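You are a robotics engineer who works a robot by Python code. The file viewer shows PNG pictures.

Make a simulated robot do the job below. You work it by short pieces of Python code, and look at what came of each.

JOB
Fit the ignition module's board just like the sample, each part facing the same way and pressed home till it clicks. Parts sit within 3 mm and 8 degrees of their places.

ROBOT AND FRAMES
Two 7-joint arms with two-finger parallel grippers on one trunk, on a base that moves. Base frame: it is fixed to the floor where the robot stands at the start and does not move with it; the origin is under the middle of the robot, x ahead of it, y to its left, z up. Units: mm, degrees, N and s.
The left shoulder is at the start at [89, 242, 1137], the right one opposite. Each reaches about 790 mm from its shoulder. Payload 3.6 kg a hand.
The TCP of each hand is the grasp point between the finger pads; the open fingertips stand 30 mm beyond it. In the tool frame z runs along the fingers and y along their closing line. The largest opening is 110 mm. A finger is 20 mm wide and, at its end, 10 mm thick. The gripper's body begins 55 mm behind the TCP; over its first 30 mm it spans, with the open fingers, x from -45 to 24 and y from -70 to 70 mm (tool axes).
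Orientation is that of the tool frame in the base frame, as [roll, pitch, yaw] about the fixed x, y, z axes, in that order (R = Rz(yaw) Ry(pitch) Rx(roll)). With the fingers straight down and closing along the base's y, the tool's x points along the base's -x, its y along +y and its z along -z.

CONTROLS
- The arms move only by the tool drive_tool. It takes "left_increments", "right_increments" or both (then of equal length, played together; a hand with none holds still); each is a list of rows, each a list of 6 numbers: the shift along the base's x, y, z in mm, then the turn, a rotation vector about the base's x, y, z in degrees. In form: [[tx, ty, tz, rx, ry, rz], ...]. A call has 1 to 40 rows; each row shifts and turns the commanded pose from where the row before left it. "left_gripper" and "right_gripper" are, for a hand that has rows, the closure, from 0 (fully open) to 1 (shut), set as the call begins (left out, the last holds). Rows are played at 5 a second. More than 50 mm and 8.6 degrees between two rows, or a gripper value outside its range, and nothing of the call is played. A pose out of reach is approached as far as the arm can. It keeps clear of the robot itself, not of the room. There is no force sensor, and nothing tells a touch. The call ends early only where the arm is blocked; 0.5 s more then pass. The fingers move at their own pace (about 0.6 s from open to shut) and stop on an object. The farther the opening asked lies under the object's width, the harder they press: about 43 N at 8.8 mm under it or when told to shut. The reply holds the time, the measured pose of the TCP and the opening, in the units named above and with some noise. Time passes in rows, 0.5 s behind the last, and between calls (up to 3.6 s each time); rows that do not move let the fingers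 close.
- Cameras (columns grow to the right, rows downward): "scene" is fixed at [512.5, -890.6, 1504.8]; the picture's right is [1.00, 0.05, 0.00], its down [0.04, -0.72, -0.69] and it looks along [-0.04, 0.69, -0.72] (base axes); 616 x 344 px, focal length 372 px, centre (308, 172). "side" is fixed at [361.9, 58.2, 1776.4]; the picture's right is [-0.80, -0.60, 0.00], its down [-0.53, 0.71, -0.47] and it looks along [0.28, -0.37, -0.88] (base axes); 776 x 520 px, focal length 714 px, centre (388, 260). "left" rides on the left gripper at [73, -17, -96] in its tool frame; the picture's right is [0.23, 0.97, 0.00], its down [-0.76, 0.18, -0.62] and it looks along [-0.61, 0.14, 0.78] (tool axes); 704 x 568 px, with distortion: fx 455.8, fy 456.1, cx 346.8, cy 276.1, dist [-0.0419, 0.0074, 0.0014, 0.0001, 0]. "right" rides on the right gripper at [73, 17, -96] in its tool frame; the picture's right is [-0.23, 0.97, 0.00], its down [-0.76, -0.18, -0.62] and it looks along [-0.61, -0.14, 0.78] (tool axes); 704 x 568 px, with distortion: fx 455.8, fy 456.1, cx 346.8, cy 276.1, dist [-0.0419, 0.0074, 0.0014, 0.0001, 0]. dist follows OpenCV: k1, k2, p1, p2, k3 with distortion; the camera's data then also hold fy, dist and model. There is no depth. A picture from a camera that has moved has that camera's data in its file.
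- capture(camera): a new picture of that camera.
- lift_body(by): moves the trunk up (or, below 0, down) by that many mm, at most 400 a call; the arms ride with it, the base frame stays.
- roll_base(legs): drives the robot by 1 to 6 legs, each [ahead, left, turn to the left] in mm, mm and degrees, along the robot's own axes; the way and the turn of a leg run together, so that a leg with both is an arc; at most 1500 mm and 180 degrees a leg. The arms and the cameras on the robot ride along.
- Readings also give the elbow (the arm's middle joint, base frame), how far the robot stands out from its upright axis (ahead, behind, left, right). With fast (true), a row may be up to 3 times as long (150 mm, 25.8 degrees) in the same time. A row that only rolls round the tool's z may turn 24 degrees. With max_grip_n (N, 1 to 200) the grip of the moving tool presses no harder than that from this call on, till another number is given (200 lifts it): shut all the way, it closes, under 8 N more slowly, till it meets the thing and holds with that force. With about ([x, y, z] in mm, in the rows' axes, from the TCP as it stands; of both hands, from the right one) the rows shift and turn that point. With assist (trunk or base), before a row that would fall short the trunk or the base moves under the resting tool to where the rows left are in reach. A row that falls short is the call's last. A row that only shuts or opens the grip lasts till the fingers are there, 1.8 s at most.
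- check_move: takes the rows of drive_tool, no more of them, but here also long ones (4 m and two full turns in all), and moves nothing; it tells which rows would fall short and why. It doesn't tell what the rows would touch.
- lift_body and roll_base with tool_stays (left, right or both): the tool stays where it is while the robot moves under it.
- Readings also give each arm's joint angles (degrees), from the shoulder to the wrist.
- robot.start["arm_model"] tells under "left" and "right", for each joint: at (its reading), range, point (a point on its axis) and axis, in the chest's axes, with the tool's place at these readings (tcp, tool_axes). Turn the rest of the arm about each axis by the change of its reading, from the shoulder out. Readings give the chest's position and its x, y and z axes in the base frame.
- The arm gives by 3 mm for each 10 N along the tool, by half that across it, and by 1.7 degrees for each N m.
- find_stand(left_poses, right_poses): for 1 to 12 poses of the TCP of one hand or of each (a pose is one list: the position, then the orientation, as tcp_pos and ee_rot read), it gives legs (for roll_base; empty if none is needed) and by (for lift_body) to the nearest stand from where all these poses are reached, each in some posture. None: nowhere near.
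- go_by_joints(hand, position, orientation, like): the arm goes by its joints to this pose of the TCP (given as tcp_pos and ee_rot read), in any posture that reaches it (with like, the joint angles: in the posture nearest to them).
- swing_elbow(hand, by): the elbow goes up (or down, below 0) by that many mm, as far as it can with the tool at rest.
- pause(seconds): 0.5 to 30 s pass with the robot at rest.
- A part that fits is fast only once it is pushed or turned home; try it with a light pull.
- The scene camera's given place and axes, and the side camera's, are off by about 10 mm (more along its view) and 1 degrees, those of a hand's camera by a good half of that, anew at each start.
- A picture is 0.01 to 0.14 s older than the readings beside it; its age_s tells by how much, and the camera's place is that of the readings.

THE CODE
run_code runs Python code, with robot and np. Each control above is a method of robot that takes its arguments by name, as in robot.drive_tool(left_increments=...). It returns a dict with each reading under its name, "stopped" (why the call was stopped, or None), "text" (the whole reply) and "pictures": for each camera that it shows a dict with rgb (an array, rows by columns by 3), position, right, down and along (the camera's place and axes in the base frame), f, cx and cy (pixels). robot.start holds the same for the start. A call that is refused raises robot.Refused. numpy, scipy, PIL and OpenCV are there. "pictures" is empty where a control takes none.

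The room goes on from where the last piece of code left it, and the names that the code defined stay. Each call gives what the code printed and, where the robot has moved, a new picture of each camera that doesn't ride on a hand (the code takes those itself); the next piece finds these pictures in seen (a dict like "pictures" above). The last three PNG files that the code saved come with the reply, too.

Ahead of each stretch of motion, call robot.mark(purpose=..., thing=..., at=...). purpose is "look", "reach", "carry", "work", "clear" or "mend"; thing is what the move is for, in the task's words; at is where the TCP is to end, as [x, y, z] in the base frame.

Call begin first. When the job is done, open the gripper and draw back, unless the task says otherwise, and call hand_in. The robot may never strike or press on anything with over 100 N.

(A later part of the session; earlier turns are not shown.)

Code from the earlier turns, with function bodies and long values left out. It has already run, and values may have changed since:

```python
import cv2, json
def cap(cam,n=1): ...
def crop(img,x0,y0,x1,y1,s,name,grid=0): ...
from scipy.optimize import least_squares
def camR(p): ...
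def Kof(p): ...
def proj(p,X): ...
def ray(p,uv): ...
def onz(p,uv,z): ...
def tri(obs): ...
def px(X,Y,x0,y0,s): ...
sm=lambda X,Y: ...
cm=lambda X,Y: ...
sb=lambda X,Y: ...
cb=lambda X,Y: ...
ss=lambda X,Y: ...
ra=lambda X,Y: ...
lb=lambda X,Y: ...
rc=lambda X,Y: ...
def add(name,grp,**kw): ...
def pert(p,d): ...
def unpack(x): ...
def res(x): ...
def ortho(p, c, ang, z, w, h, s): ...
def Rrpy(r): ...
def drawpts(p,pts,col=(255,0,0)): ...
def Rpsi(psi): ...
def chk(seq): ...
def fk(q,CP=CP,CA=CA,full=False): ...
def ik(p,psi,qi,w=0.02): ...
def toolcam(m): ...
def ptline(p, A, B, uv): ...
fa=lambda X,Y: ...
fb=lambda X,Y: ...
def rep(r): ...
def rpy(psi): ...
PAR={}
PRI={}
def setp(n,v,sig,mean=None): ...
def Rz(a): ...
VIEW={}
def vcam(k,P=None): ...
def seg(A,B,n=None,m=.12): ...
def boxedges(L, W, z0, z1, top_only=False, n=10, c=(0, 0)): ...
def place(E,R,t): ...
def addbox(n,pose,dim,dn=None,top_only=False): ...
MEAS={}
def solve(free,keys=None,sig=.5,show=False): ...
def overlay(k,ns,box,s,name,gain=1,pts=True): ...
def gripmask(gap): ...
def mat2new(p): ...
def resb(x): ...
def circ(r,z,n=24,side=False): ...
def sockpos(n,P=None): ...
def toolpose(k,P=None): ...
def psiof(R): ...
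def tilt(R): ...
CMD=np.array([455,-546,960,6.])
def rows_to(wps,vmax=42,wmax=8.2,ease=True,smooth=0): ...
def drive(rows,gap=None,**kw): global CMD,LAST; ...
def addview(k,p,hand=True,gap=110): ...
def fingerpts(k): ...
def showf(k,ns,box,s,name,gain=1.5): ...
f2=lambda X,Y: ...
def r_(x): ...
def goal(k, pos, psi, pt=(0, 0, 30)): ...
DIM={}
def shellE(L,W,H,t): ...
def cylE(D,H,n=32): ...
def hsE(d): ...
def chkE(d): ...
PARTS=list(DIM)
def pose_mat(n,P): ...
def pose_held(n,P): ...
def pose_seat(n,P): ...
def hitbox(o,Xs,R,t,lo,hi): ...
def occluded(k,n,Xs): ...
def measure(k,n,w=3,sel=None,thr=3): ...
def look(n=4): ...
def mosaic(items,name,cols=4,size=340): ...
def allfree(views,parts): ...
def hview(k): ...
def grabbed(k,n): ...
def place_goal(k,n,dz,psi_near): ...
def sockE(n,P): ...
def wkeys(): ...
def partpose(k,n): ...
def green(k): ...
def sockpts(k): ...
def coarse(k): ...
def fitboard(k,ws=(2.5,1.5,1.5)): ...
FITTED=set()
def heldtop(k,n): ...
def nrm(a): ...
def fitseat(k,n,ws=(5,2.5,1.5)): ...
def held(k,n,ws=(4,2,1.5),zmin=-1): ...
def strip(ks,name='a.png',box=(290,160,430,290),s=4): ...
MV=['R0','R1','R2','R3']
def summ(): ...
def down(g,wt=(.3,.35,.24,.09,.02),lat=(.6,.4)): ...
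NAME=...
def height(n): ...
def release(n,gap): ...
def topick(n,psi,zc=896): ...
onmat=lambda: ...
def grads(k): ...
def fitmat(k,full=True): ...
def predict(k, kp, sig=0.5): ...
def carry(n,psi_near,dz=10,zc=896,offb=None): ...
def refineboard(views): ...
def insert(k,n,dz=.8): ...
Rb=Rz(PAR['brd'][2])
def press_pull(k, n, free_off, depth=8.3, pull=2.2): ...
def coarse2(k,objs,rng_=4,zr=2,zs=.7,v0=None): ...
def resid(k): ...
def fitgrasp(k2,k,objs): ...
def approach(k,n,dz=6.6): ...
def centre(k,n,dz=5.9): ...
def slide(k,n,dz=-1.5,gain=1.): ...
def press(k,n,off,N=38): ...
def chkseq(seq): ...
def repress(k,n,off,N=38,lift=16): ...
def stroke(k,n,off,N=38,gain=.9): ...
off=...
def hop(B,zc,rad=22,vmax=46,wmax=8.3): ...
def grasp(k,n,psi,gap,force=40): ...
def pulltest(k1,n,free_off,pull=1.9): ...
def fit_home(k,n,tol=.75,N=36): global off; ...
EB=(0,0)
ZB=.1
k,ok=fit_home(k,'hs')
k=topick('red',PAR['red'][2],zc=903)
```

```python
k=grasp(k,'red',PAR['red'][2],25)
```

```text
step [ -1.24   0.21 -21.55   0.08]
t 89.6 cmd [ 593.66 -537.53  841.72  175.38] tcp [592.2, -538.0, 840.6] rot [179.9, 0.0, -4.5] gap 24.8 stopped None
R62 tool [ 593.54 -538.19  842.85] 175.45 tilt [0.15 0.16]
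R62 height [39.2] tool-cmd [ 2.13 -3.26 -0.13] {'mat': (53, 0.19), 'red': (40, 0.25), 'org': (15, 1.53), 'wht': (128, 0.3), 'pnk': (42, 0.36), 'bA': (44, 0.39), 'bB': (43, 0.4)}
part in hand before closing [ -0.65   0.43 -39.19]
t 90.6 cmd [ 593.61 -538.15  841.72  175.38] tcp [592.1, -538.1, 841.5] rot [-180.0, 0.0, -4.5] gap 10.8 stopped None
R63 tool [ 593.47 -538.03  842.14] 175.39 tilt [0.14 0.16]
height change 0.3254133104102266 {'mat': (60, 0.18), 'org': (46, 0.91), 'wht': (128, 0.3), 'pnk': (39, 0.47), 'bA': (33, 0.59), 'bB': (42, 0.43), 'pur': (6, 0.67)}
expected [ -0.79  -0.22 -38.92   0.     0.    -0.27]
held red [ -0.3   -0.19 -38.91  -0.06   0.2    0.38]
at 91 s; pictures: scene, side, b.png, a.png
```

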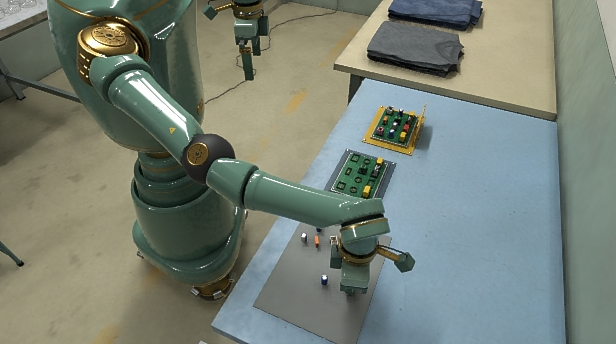

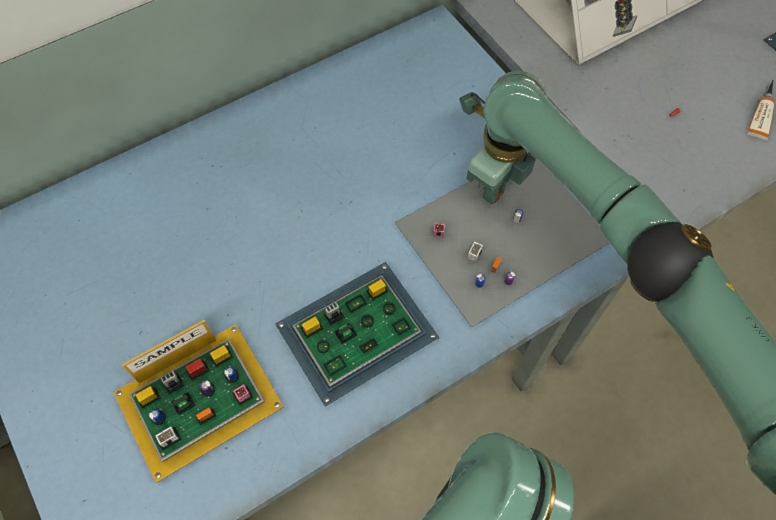

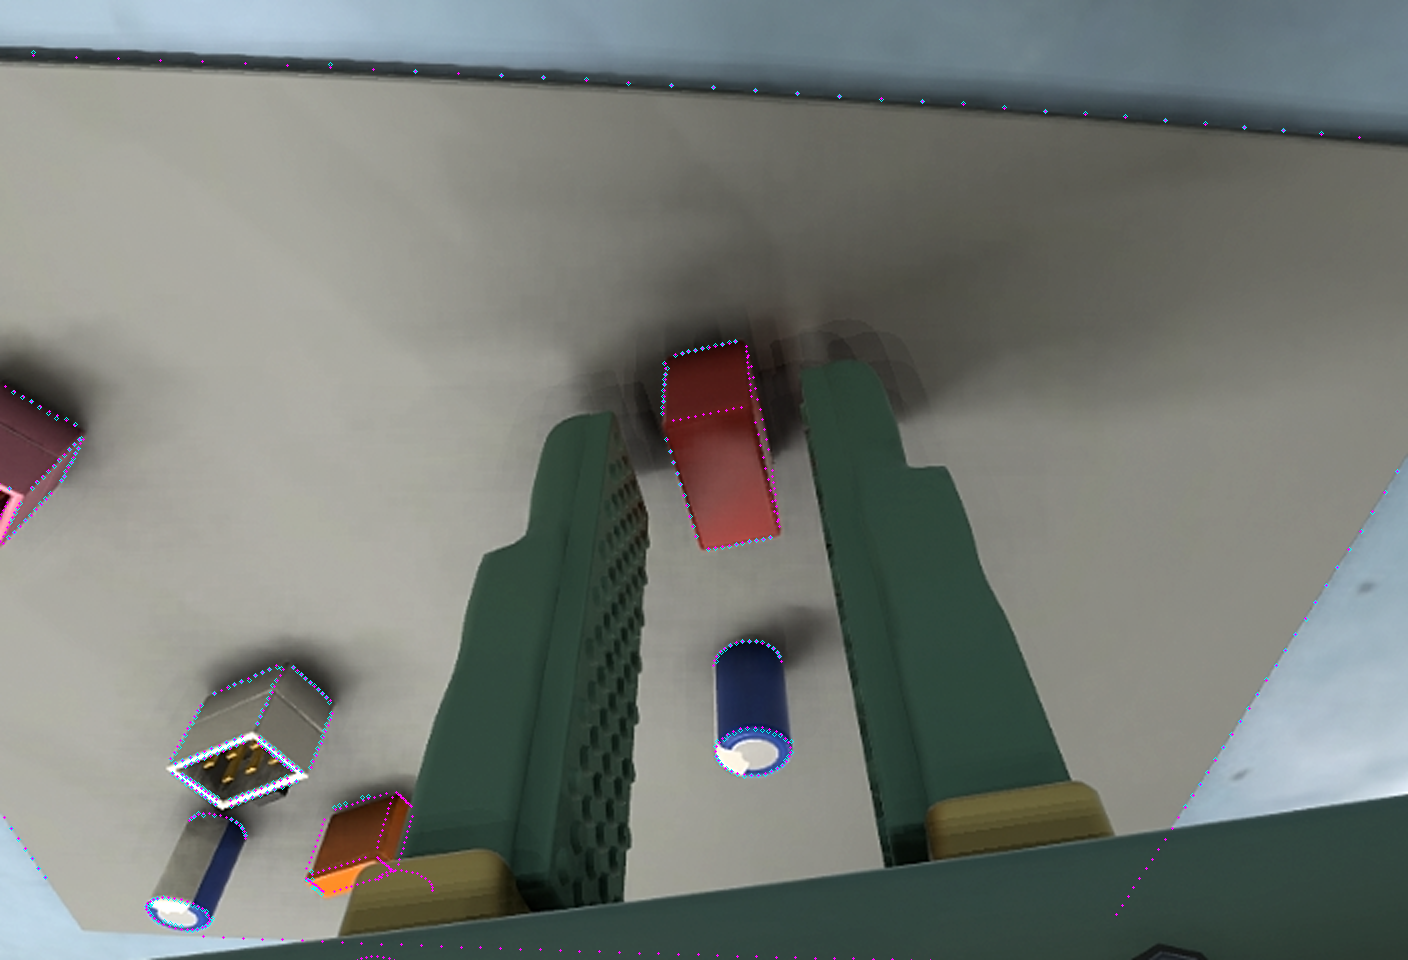

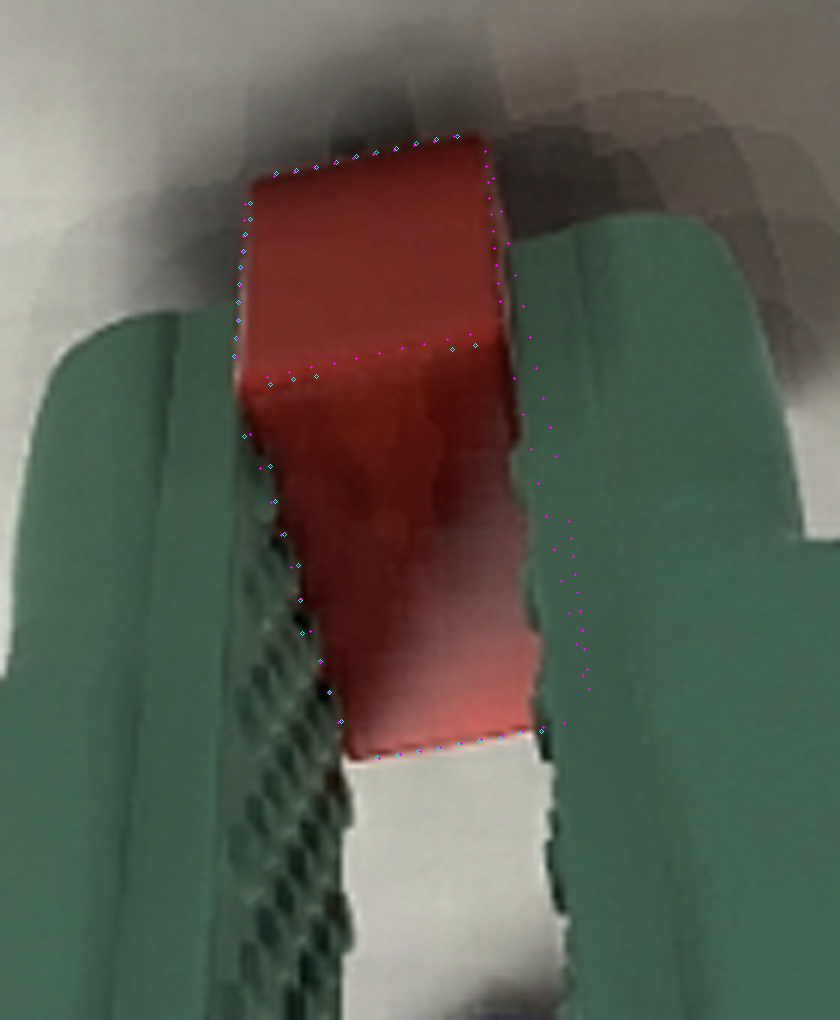

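```python
def offb(psi): return np.r_[np.array([1.3,-1.75])+Rz(psi+21)[:2,:2]@[-.9,.65],1.6,0]
def offm(psi): return np.r_[np.array([1.1,-2.9])+Rz(psi+21)[:2,:2]@[-.9,.65],.5,0]
def v_from_cmd(k,o):
    c=VIEW[k]['cmd']; p2=c[:3]+o[:3]
    def f(v):
        P=dict(PAR); P['v_'+k]=np.r_[v,0,0,0]; return toolpose(k,P)[0]-p2
    return np.r_[least_squares(f,np.zeros(3)).x,0,0,0]
def coarse(k):
    PAR['v_'+k]=np.zeros(6); c=VIEW[k]['cmd']; o=offb(c[3]); o[2]=toolpose(k)[0][2]-c[2]-.3
    PAR['v_'+k]=v_from_cmd(k,o); PRI['v_'+k]=(PAR['v_'+k].copy(),np.array([1.5,1.5,1.5,.15,.15,.15]))
    c=vcam(k); Pp,Nn=sockpts(k); G=cv2.GaussianBlur(green(k),(0,0),1.)
    u=proj(c,Pp); ok=(u[:,0]>15)&(u[:,0]<690)&(u[:,1]>15); Pp,Nn,u=Pp[ok],Nn[ok],u[ok]; best=(-1,None)
    Jc=np.stack([proj(c,Pp-e)-u for e in np.eye(3)],-1); a0=proj(c,Pp+Nn*.6); b0=proj(c,Pp-Nn*.6)
    for dz in np.arange(-3,3.1,.75):
        for dx in np.arange(-4,4.1,.4):
            for dy in np.arange(-4,4.1,.4):
                dd=np.array([dx,dy,dz]); s_=Jc@dd; a=np.clip(np.round(a0+s_).astype(int),0,[703,567]); b=np.clip(np.round(b0+s_).astype(int),0,[703,567])
                sc=(G[a[:,1],a[:,0]]-G[b[:,1],b[:,0]]).mean()
                if sc>best[0]: best=(sc,dd)
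    PAR['v_'+k][:3]+=camR(VIEW[k]['p']).T@best[1]; return best
PRI['h_red'][0][5]=.1; PRI['h_red'][1][5]=.3; PAR['h_red'][5]=.15
k=carry('red',69,dz=8.5,zc=903,offb=offb(69))
```

```text
22 every row is in reach
t 95.3 cmd [ 652.16 -255.93  859.71   68.88] tcp [652.4, -256.8, 860.0] rot [-180.0, 0.0, -110.9] gap 10.8 stopped None
R64 tool [ 655.47 -256.93  860.97] 69.14 tilt [-0.   -0.13]
R64 score 0.11 n 344 med 0.22 v [ 0.75 -3.38 -1.87 -0.09  0.05 -0.01] tool-cmd [ 0.55 -3.56  0.73] 0.29 tilt [ 0.09 -0.15]
held red [ -0.34  -0.19 -38.91  -0.09   0.52   0.13]
part in socket frame [-0.83 -0.31  7.64] angles [-0.2   0.38  0.27]
at 95 s; pictures: scene, side, a.png, b.png
```

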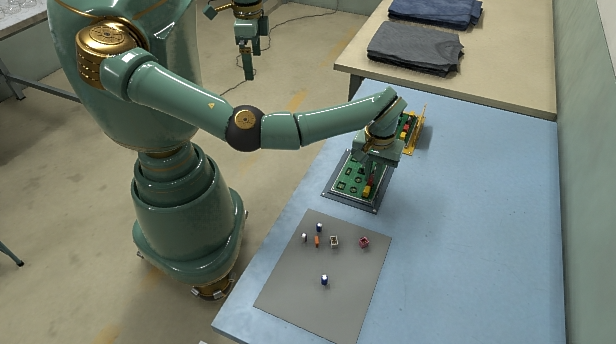

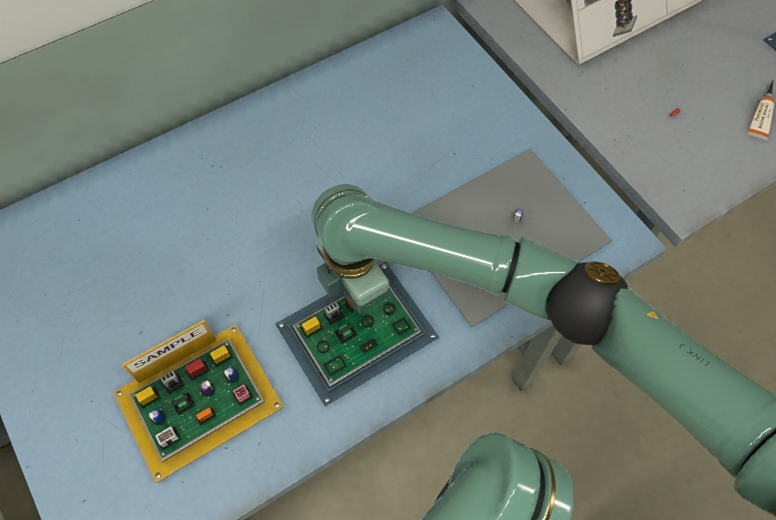

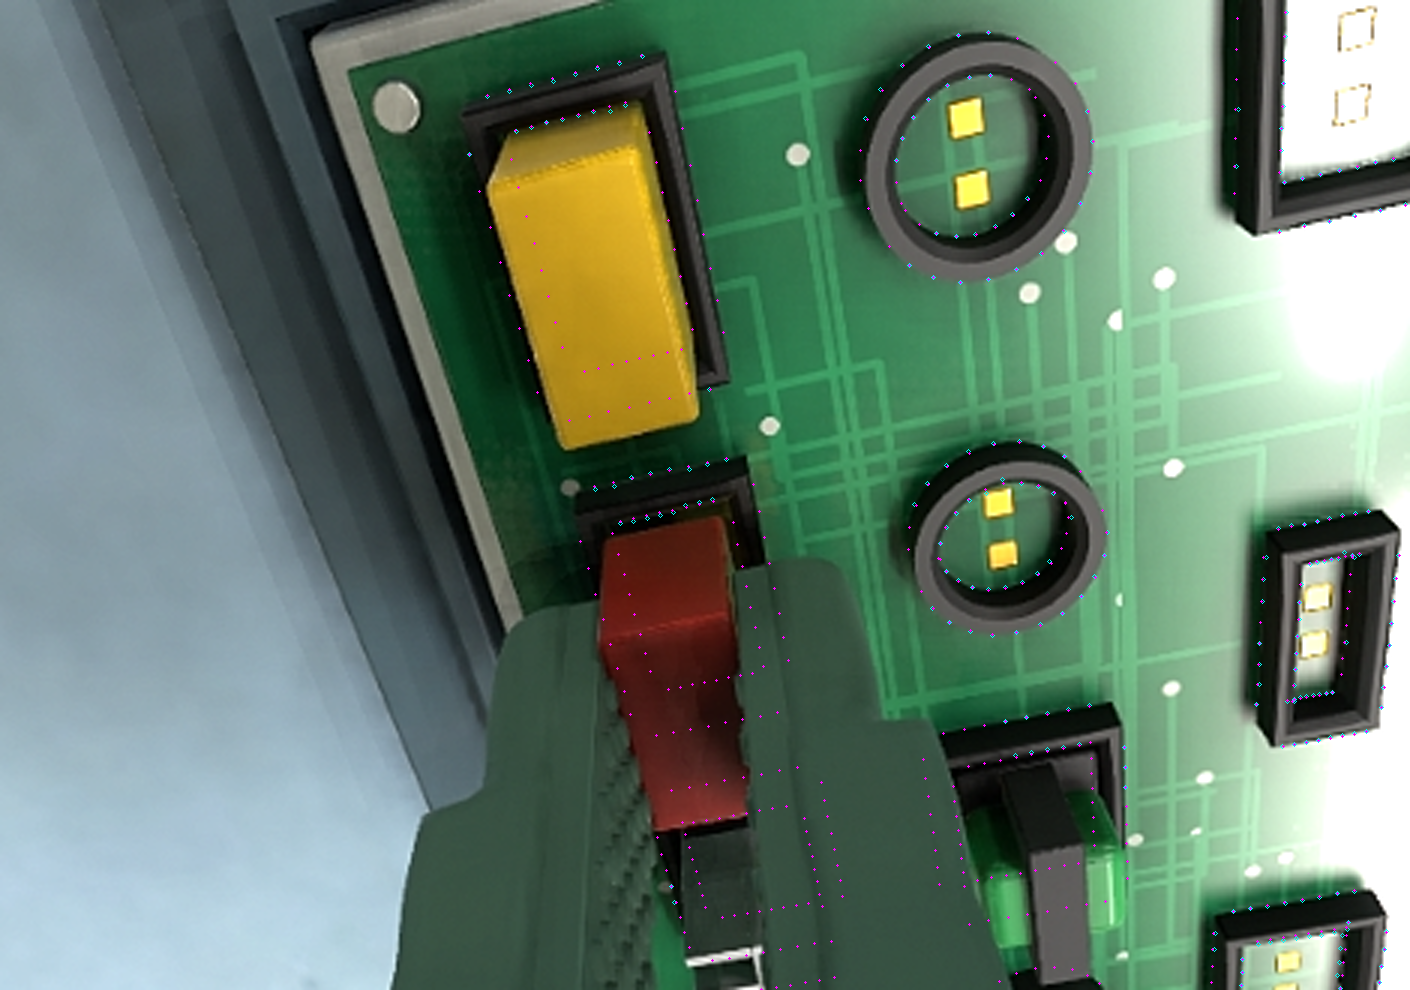

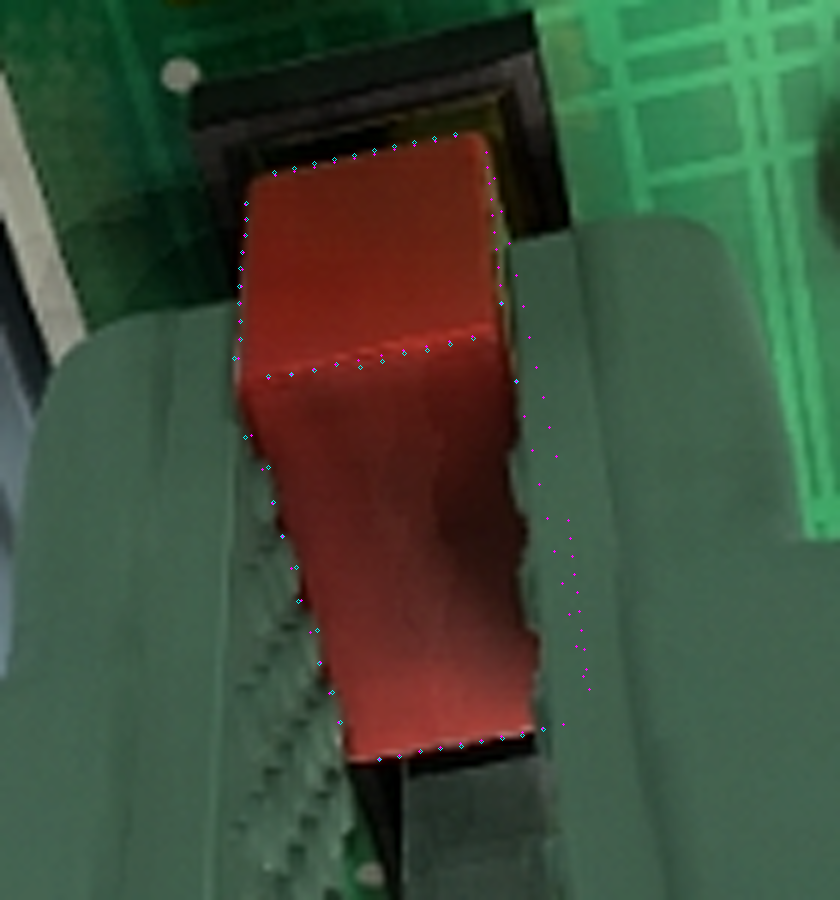

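```python
def stroke(k,n,off,N=36,gain=1.):
    e,a=partpose(k,n); dl=-gain*(Rb@np.r_[e[0]-EB[0],e[1]-EB[1],0]); h=e[2]-ZB; d1=-(h-5.2)*.5 if h>5.2 else 0; dz=-(h+2*d1+N*.3)
    robot.mark(purpose='work',thing=NAME[n],at=[float(CMD[0]),float(CMD[1]),float(CMD[2]-e[2])])
    drive([[dl[0],dl[1],d1,0,0,-a[2]*.8],[0,0,d1,0,0,0]]+[[0,0,dz*w,0,0,0] for w in(.12,.18,.26,.25,.19,0)]); k1=look(); fitboard(k1); return k1
def fit_home(k,n,tol=.95,N=36,atol=1.):
    global off
    e,a=partpose(k,n)
    for i in range(3):
        if np.hypot(e[0]-EB[0],e[1]-EB[1])<tol and e[2]<9.5 and abs(a[2])<atol: break
        k,e=centre(k,n,6.5); a=partpose(k,n)[1]
    else:
        if np.hypot(*e[:2])>tol: print('not centred'); return k,False
    off=toolpose(k)[0][2]-CMD[2]; k=stroke(k,n,off,N); e,_=partpose(k,n)
    if e[2]>1.6: print('NOT AT THE BOTTOM'); strip([k],s=6); return k,False
    return pulltest(k,n,off)
k,ok=fit_home(k,'red'); print(ok)
```

```text
part in socket frame [-0.83 -0.31  7.64] angles [-0.2   0.38  0.27]
part in socket frame [-0.83 -0.31  7.64] angles [-0.2   0.38  0.27]
t 97.0 cmd [ 652.17 -255.04  841.38   68.67] tcp [652.2, -255.7, 852.2] rot [179.9, -0.2, -111.2] gap 10.8 stopped None
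R65 tool [ 653.84 -257.46  853.86] 68.8 tilt [-0.1  -0.25]
R65 score 0.11 n 341 med 0.27 v [ 0.13 -1.91 -0.38 -0.1   0.07  0.17] tool-cmd [ 0.56 -3.55 11.72] 0.04 tilt [ 0.07 -0.17]
part in socket frame [ 0.01 -0.01  0.29] angles [-0.22  0.39 -0.2 ]
part in socket frame [ 0.01 -0.01  0.29] angles [-0.22  0.39 -0.2 ]
t 98.5 cmd [ 652.17 -255.04  854.37   68.67] tcp [652.9, -255.4, 852.1] rot [179.8, -0.2, -111.2] gap 10.8 stopped None
R66 tool [ 655.61 -255.95  854.19] 68.84 tilt [ 0.01 -0.14]
R66 score 0.11 n 335 med 0.27 v [ 0.91 -4.03 -1.55 -0.15 -0.03  0.21] tool-cmd [ 0.56 -3.63 -1.28] -0.02 tilt [ 0.19 -0.14]
part in socket frame [-0.    0.01  0.28] angles [-0.15  0.29 -0.25]
rose -0.01 under 6.7 N
True
at 99 s; pictures: scene, side, a.png
```

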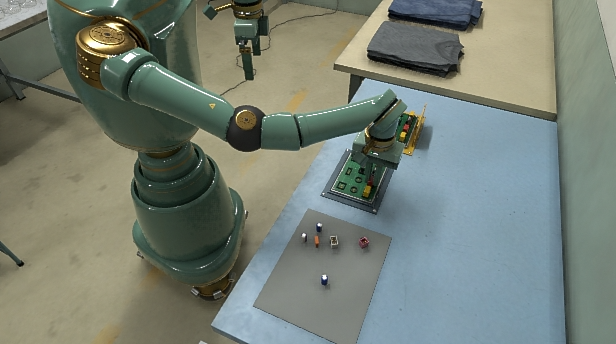

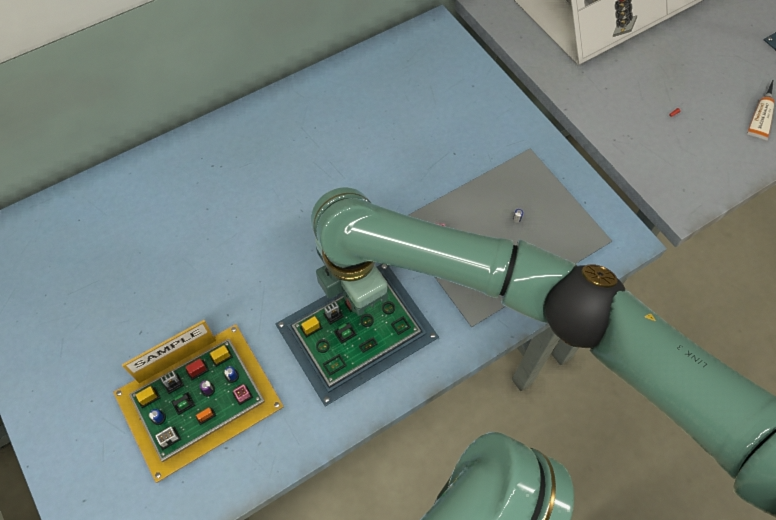

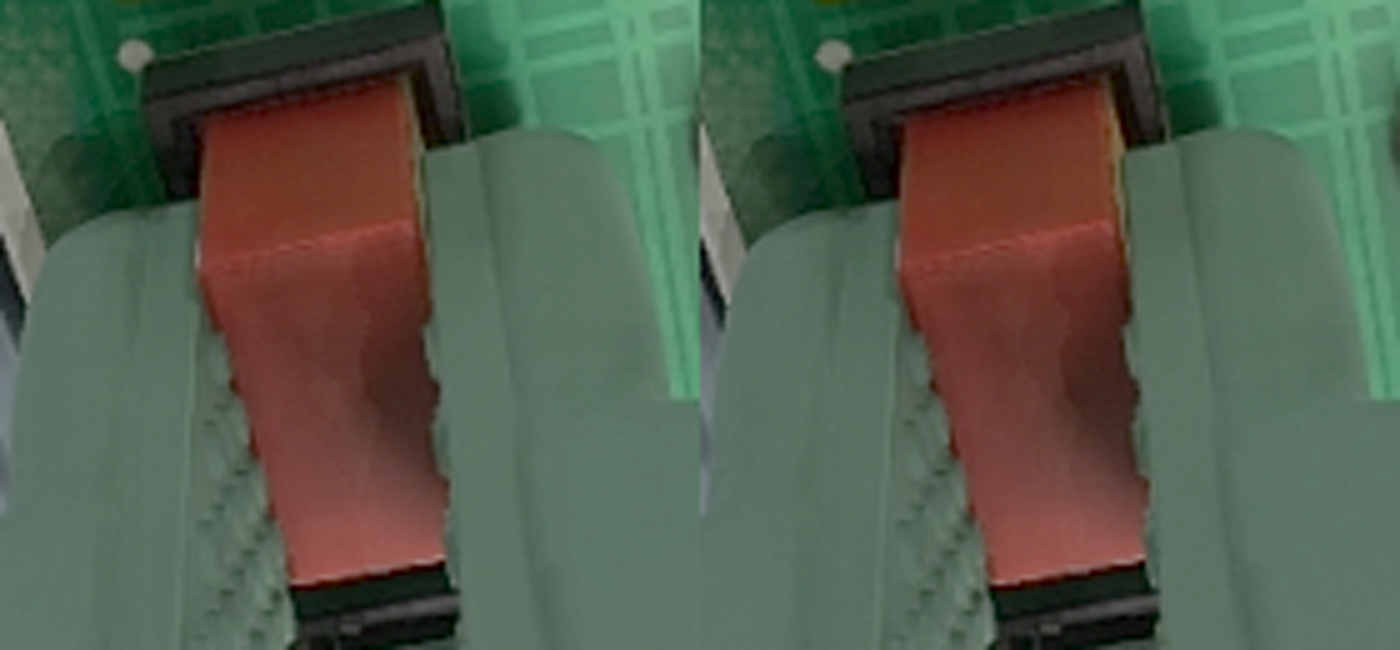

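```python
k=release('red',19); FITTED.add('red')
def fitmat(k,full=True):
    objs=['mat']+[n for n in PARTS if VIEW[k]['state'][n]=='mat']; c=VIEW[k]['cmd']; v0=v_from_cmd(k,offm(c[3])); b=coarse2(k,objs,3.5,2.1,v0=v0)
    PRI['v_'+k]=(v0,np.array([1.5,1.5,1.5,.15,.15,.15]))
    if k not in MV: MV.append(k)
    for w in(3,2):
        for n in objs: measure(k,n,w)
        solve(['v_'+k],keys=[q for q in MEAS if q[0]==k],sig=.6)
    if full:
        for it in range(2):
            solve(['v_'+v for v in MV[1:]]+PARTS+[DIM[n] for n in onmat()],keys=[q for q in wkeys() if q[1] in PARTS+['mat'] and q[0] in MV+['S0']])
            for n in objs: measure(k,n,1.5)
    p,R=toolpose(k); print(k,'score',round(b[0],1),b[1],'tool-cmd',p-c[:3],round((psiof(R)-c[3]+180)%360-180,2),'tilt',tilt(R))
psi=PAR['pnk'][2]-90; OFFM=offm(psi)
k=topick('pnk',psi,zc=900); fitmat(k); print(resid(k),PAR['pnk'],PAR['d_pnk'])
overlay(k,['mat']+onmat(),(0,0,704,480),2,'a.png',1.3); mosaic([(k,'pnk')],'b.png',1,600)
```

```text
t 99.3 cmd [ 652.17 -255.04  854.37   68.67] tcp [654.1, -255.7, 853.3] rot [179.8, -0.2, -111.2] gap 18.5 stopped None
R67 tool [ 655.31 -256.43  855.01] 68.73 tilt [-0.06 -0.26]
R67 score 0.11 n 367 med 0.29 v [-0.02 -2.17 -1.46  0.03  0.23  0.22] tool-cmd [ 1.25 -3.31  0.39] 0.04 tilt [0.1  0.02]
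seat red [-0.2   0.13  0.74  0.01 -0.73 -0.31]
15 every row is in reach
t 102.3 cmd [ 625.69 -430.42  861.52  120.92] tcp [625.9, -431.7, 862.1] rot [179.9, 0.1, -59.1] gap 18.5 stopped None
R68 tool [ 625.74 -429.57  864.33] 120.95 tilt [0.17 0.1 ]
R68 score 9.8 [ 1.12  0.79 -0.  ] tool-cmd [ 2.24 -3.34  1.  ] 0.07 tilt [0.19 0.1 ]
{'mat': (31, 0.17), 'org': (56, 0.72), 'wht': (124, 0.25), 'pnk': (89, 0.27), 'bB': (42, 0.26), 'pur': (28, 0.63)} [ 626.95 -434.38  211.34] [15.83 13.82 17.74  1.34]
at 102 s; pictures: scene, side, a.png, b.png
```

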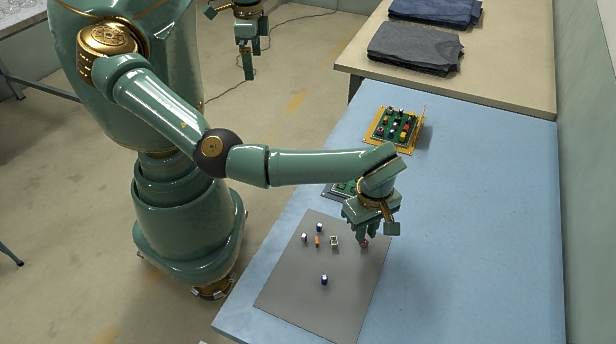

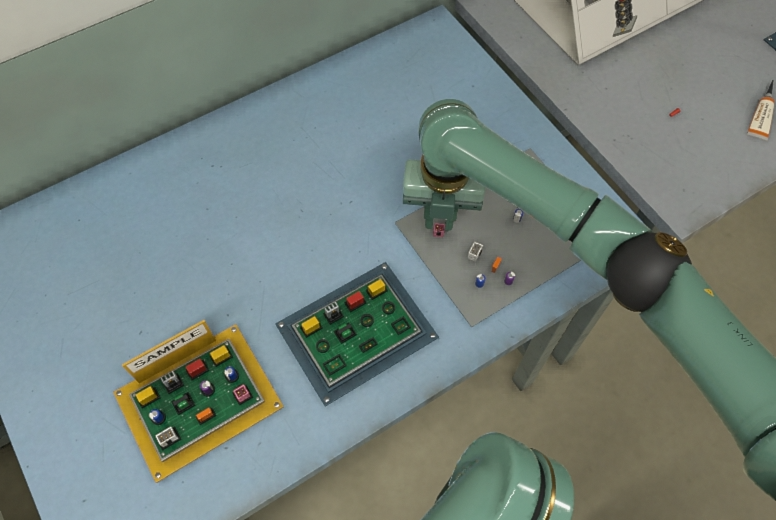

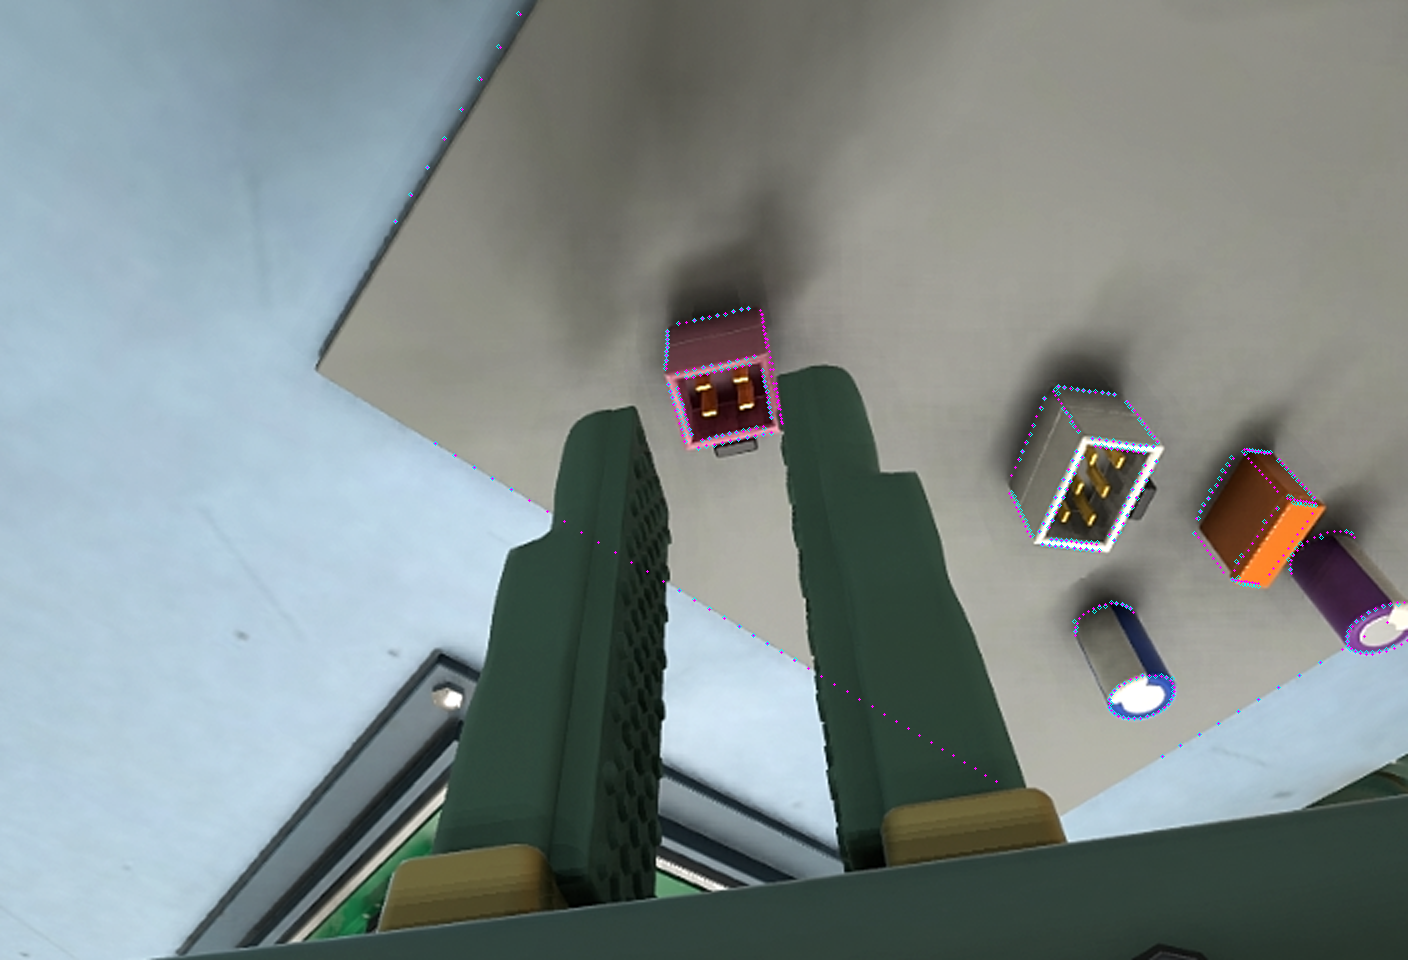

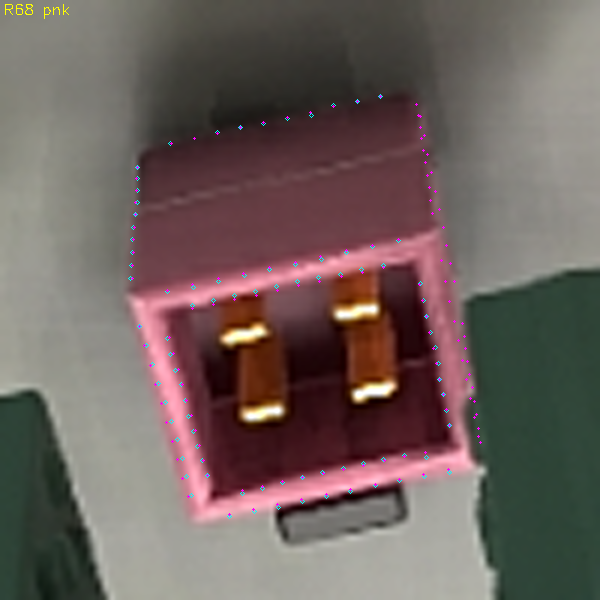

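```python
k=grasp(k,'pnk',PAR['pnk'][2]-90,29)
```

```text
step [ -0.93  -0.72 -20.62   0.35]
t 103.6 cmd [ 624.76 -431.14  840.89  121.27] tcp [624.6, -432.0, 840.3] rot [179.8, 0.1, -58.6] gap 28.7 stopped None
R69 tool [ 626.65 -431.41  843.17] 121.39 tilt [0.19 0.12]
R69 height [38.74] tool-cmd [ 2.46 -2.98  0.23] {'mat': (33, 0.26), 'org': (56, 0.47), 'wht': (102, 0.33), 'pnk': (90, 0.37), 'bB': (23, 0.31), 'pur': (1, 1.42)}
part in hand before closing [ -0.25   0.35 -38.73]
t 104.2 cmd [ 624.76 -431.14  840.89  121.27] tcp [624.4, -432.4, 841.0] rot [-179.8, -0.1, -58.6] gap 15.0 stopped None
R70 tool [ 626.86 -431.4   842.1 ] 121.36 tilt [ 0.18 -0.28]
height change -0.10179207244823374 {'mat': (25, 0.46), 'org': (49, 0.34), 'wht': (121, 0.33), 'bB': (42, 0.4), 'pur': (1, 1.26)}
expected [ -0.62  -0.22 -38.03   0.     0.    89.85]
held pnk [ -0.61  -0.21 -38.04   0.01  -0.14  89.93]
at 104 s; pictures: scene, side, b.png, a.png
```

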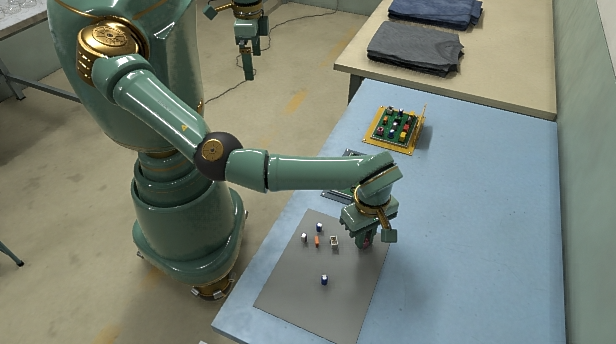

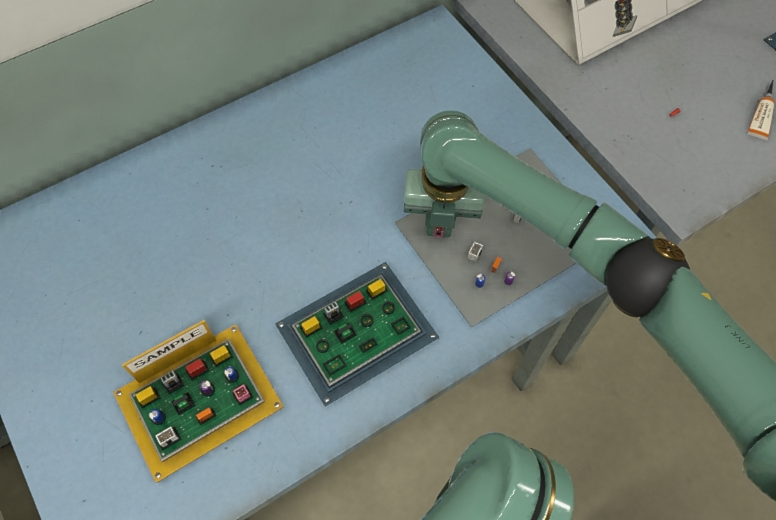

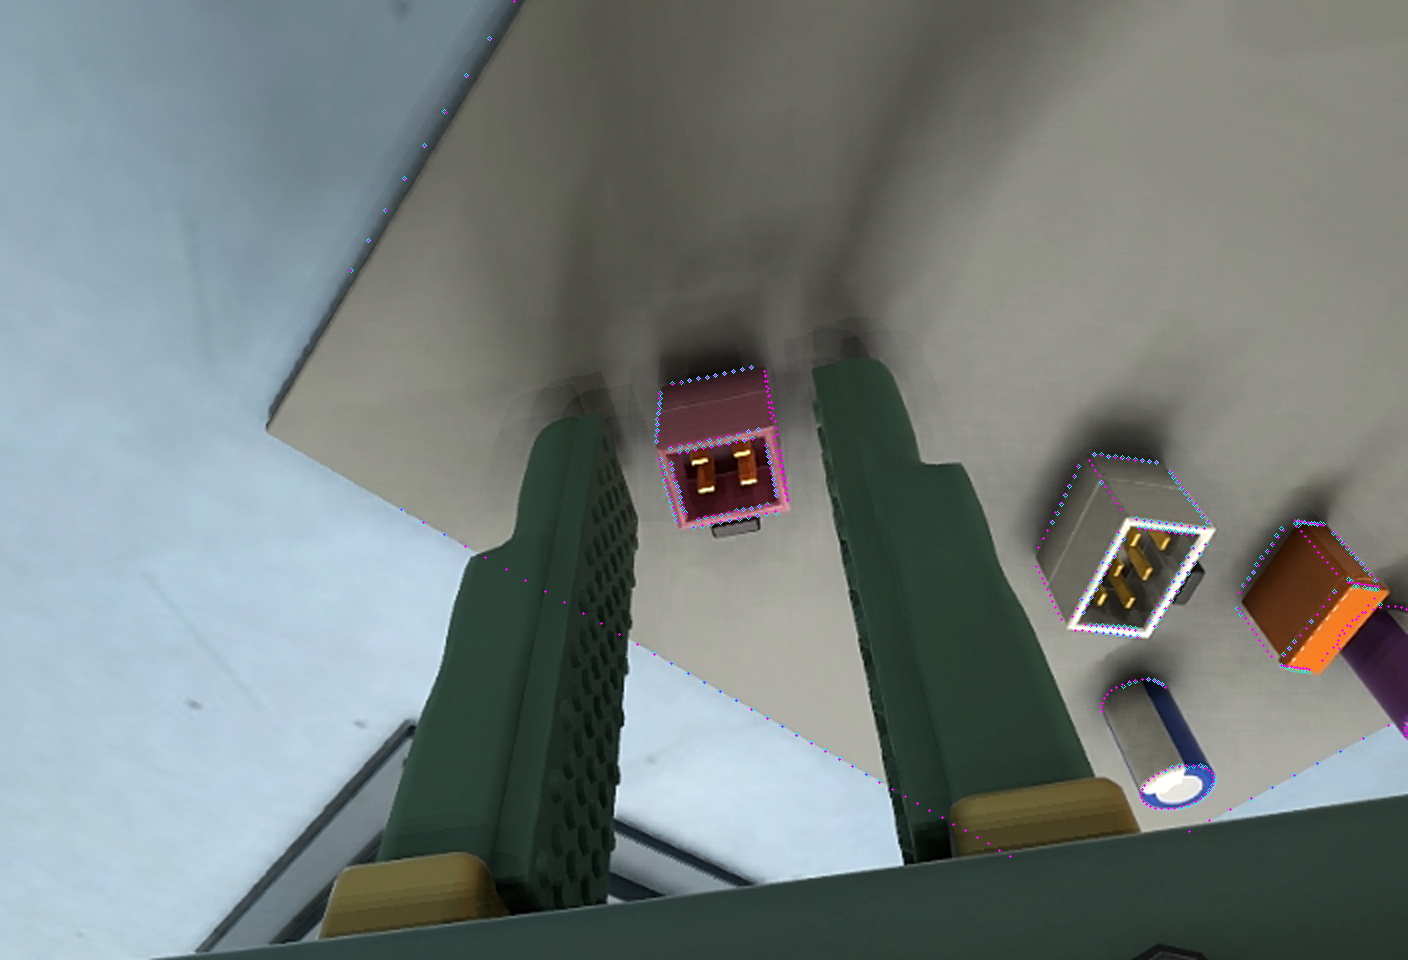

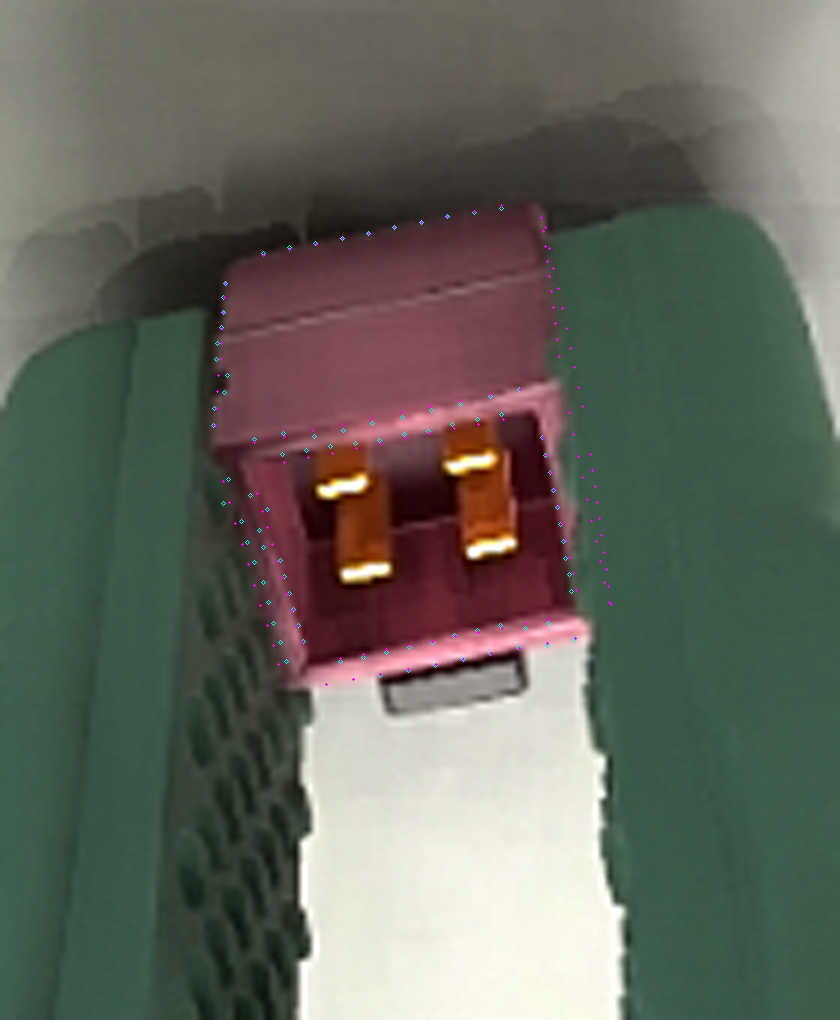

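```python
k=carry('pnk',-21,dz=8.5,zc=895,offb=offb(-21)+[0,-.7,-.3,0])
```

```text
26 every row is in reach
t 109.5 cmd [ 577.77 -268.15  859.14  -20.9 ] tcp [580.2, -269.0, 858.7] rot [-179.7, -0.1, 159.3] gap 15.0 stopped None
R71 tool [ 580.95 -271.35  860.17] -20.74 tilt [-0.26  0.19]
R71 score 0.15 n 354 med 0.28 v [-0.9  -1.48 -1.32 -0.15 -0.07  0.02] tool-cmd [ 1.15 -3.1   1.34] 0.09 tilt [-0.38  0.09]
held pnk [ -0.68  -0.17 -38.04  -0.16  -0.22  89.91]
part in socket frame [-1.16 -1.13  8.54] angles [-0.27  0.54  0.07]
at 110 s; pictures: scene, side, a.png, b.png
```

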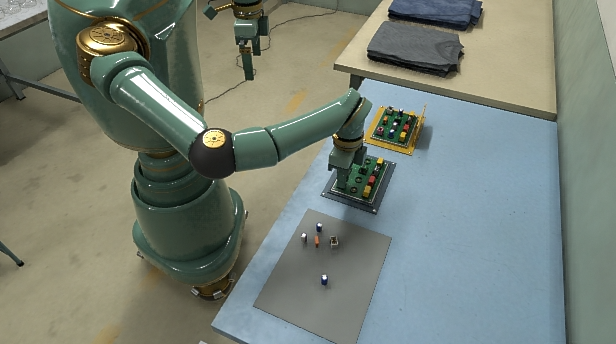

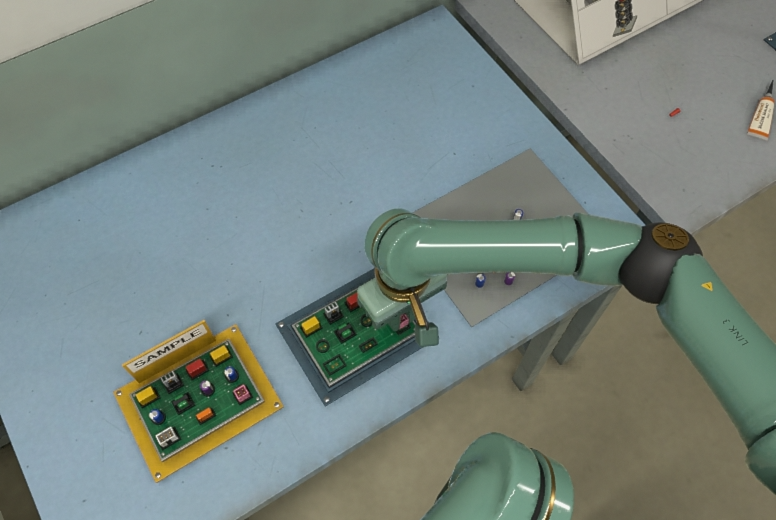

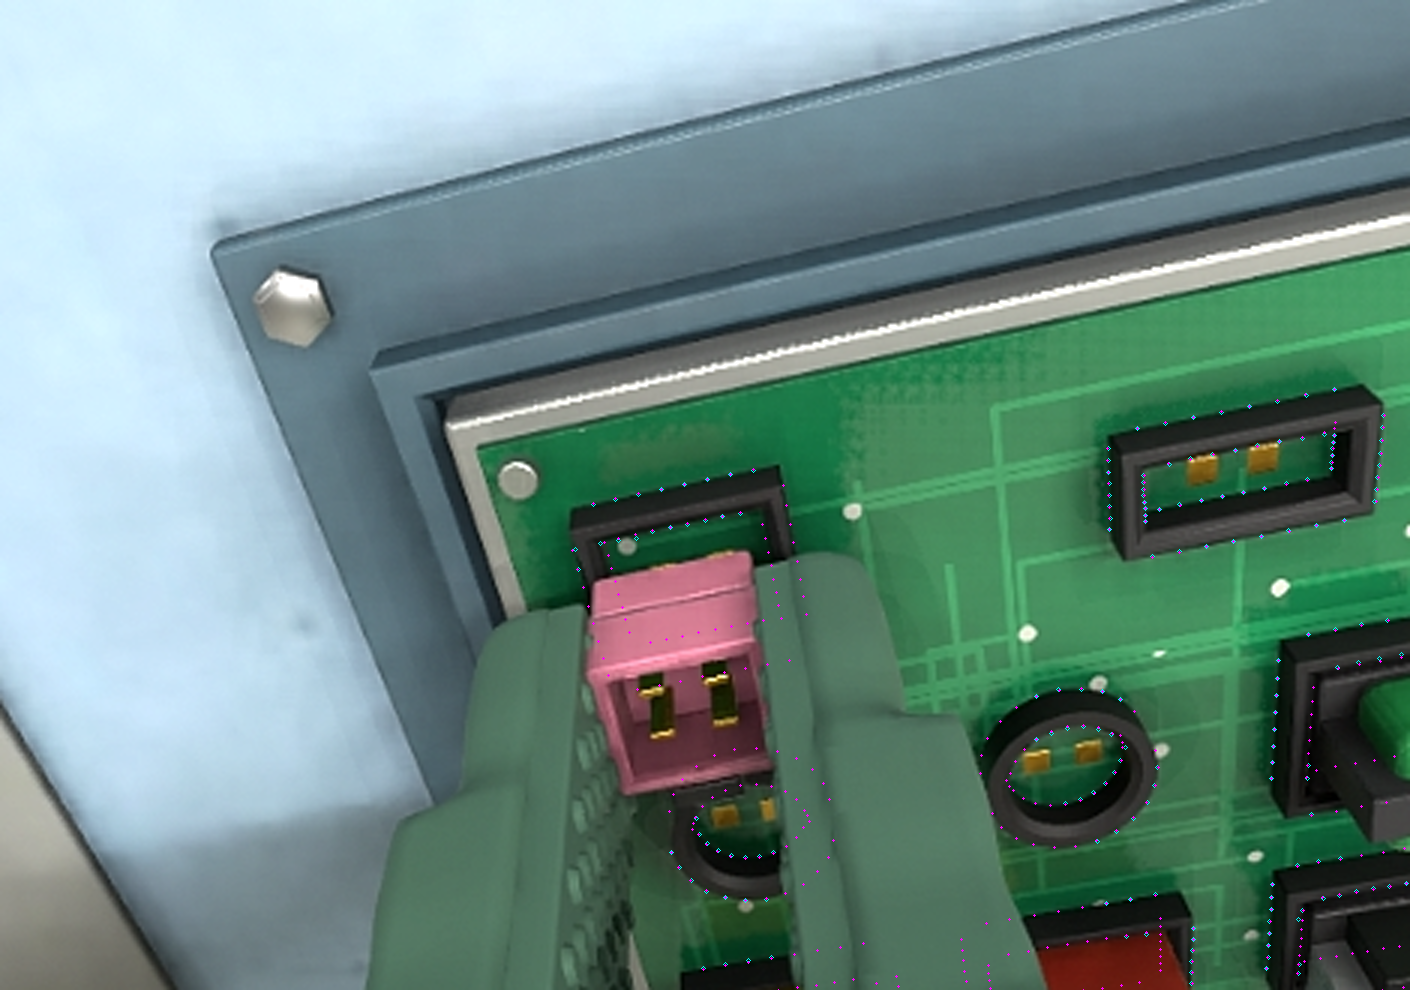

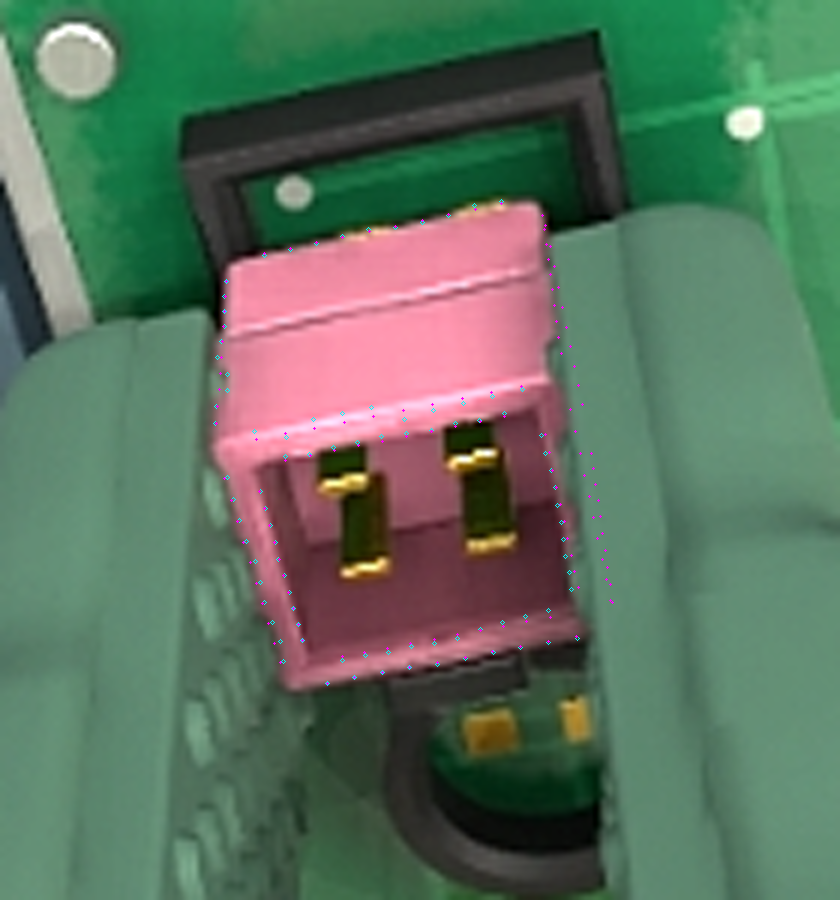

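```python
k,ok=fit_home(k,'pnk'); print(ok)
```

```text
part in socket frame [-1.16 -1.13  8.54] angles [-0.27  0.54  0.07]
step [-0.64  1.48 -2.04 -0.07]
t 110.4 cmd [ 577.14 -266.67  857.1   -20.97] tcp [578.1, -267.0, 856.7] rot [-179.7, -0.1, 159.4] gap 15.0 stopped None
R72 tool [ 578.17 -271.25  858.84] -20.65 tilt [-0.26  0.03]
R72 score 0.16 n 342 med 0.26 v [ 1.04 -1.41 -0.13 -0.05 -0.12  0.01] tool-cmd [ 0.56 -3.31  1.02] 0.24 tilt [-0.36  0.04]
part in socket frame [-0.39  0.45  6.18] angles [-0.31  0.5   0.15]
part in socket frame [-0.39  0.45  6.18] angles [-0.31  0.5   0.15]
part in socket frame [-0.39  0.45  6.18] angles [-0.31  0.5   0.15]
t 112.0 cmd [ 577.7  -266.47  840.22  -21.09] tcp [579.2, -267.0, 851.3] rot [179.9, 0.0, 159.0] gap 15.0 stopped None
R73 tool [ 578.97 -269.61  853.6 ] -21.01 tilt [-0.12 -0.13]
R73 score 0.15 n 327 med 0.29 v [-0.37 -1.18  0.05  0.   -0.07  0.05] tool-cmd [ 0.23 -3.07 12.6 ] 0.0 tilt [-0.14 -0.11]
part in socket frame [0.29 0.35 0.87] angles [-0.37  0.24 -0.21]
part in socket frame [0.29 0.35 0.87] angles [-0.37  0.24 -0.21]
t 113.6 cmd [ 577.7  -266.47  853.8   -21.09] tcp [578.7, -266.9, 852.9] rot [179.9, -0.1, 159.1] gap 15.0 stopped None
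R74 tool [ 578.58 -270.42  854.89] -20.95 tilt [-0.22 -0.05]
R74 score 0.15 n 328 med 0.29 v [-0.16 -1.8   0.87  0.07  0.16  0.3 ] tool-cmd [ 0.17 -3.25 -0.8 ] -0.0 tilt [ 0.08 -0.17]
part in socket frame [0.24 0.36 1.05] angles [-0.35  0.02 -0.22]
rose 0.17 under 6.1 N
True
at 114 s; pictures: scene, side, a.png
```

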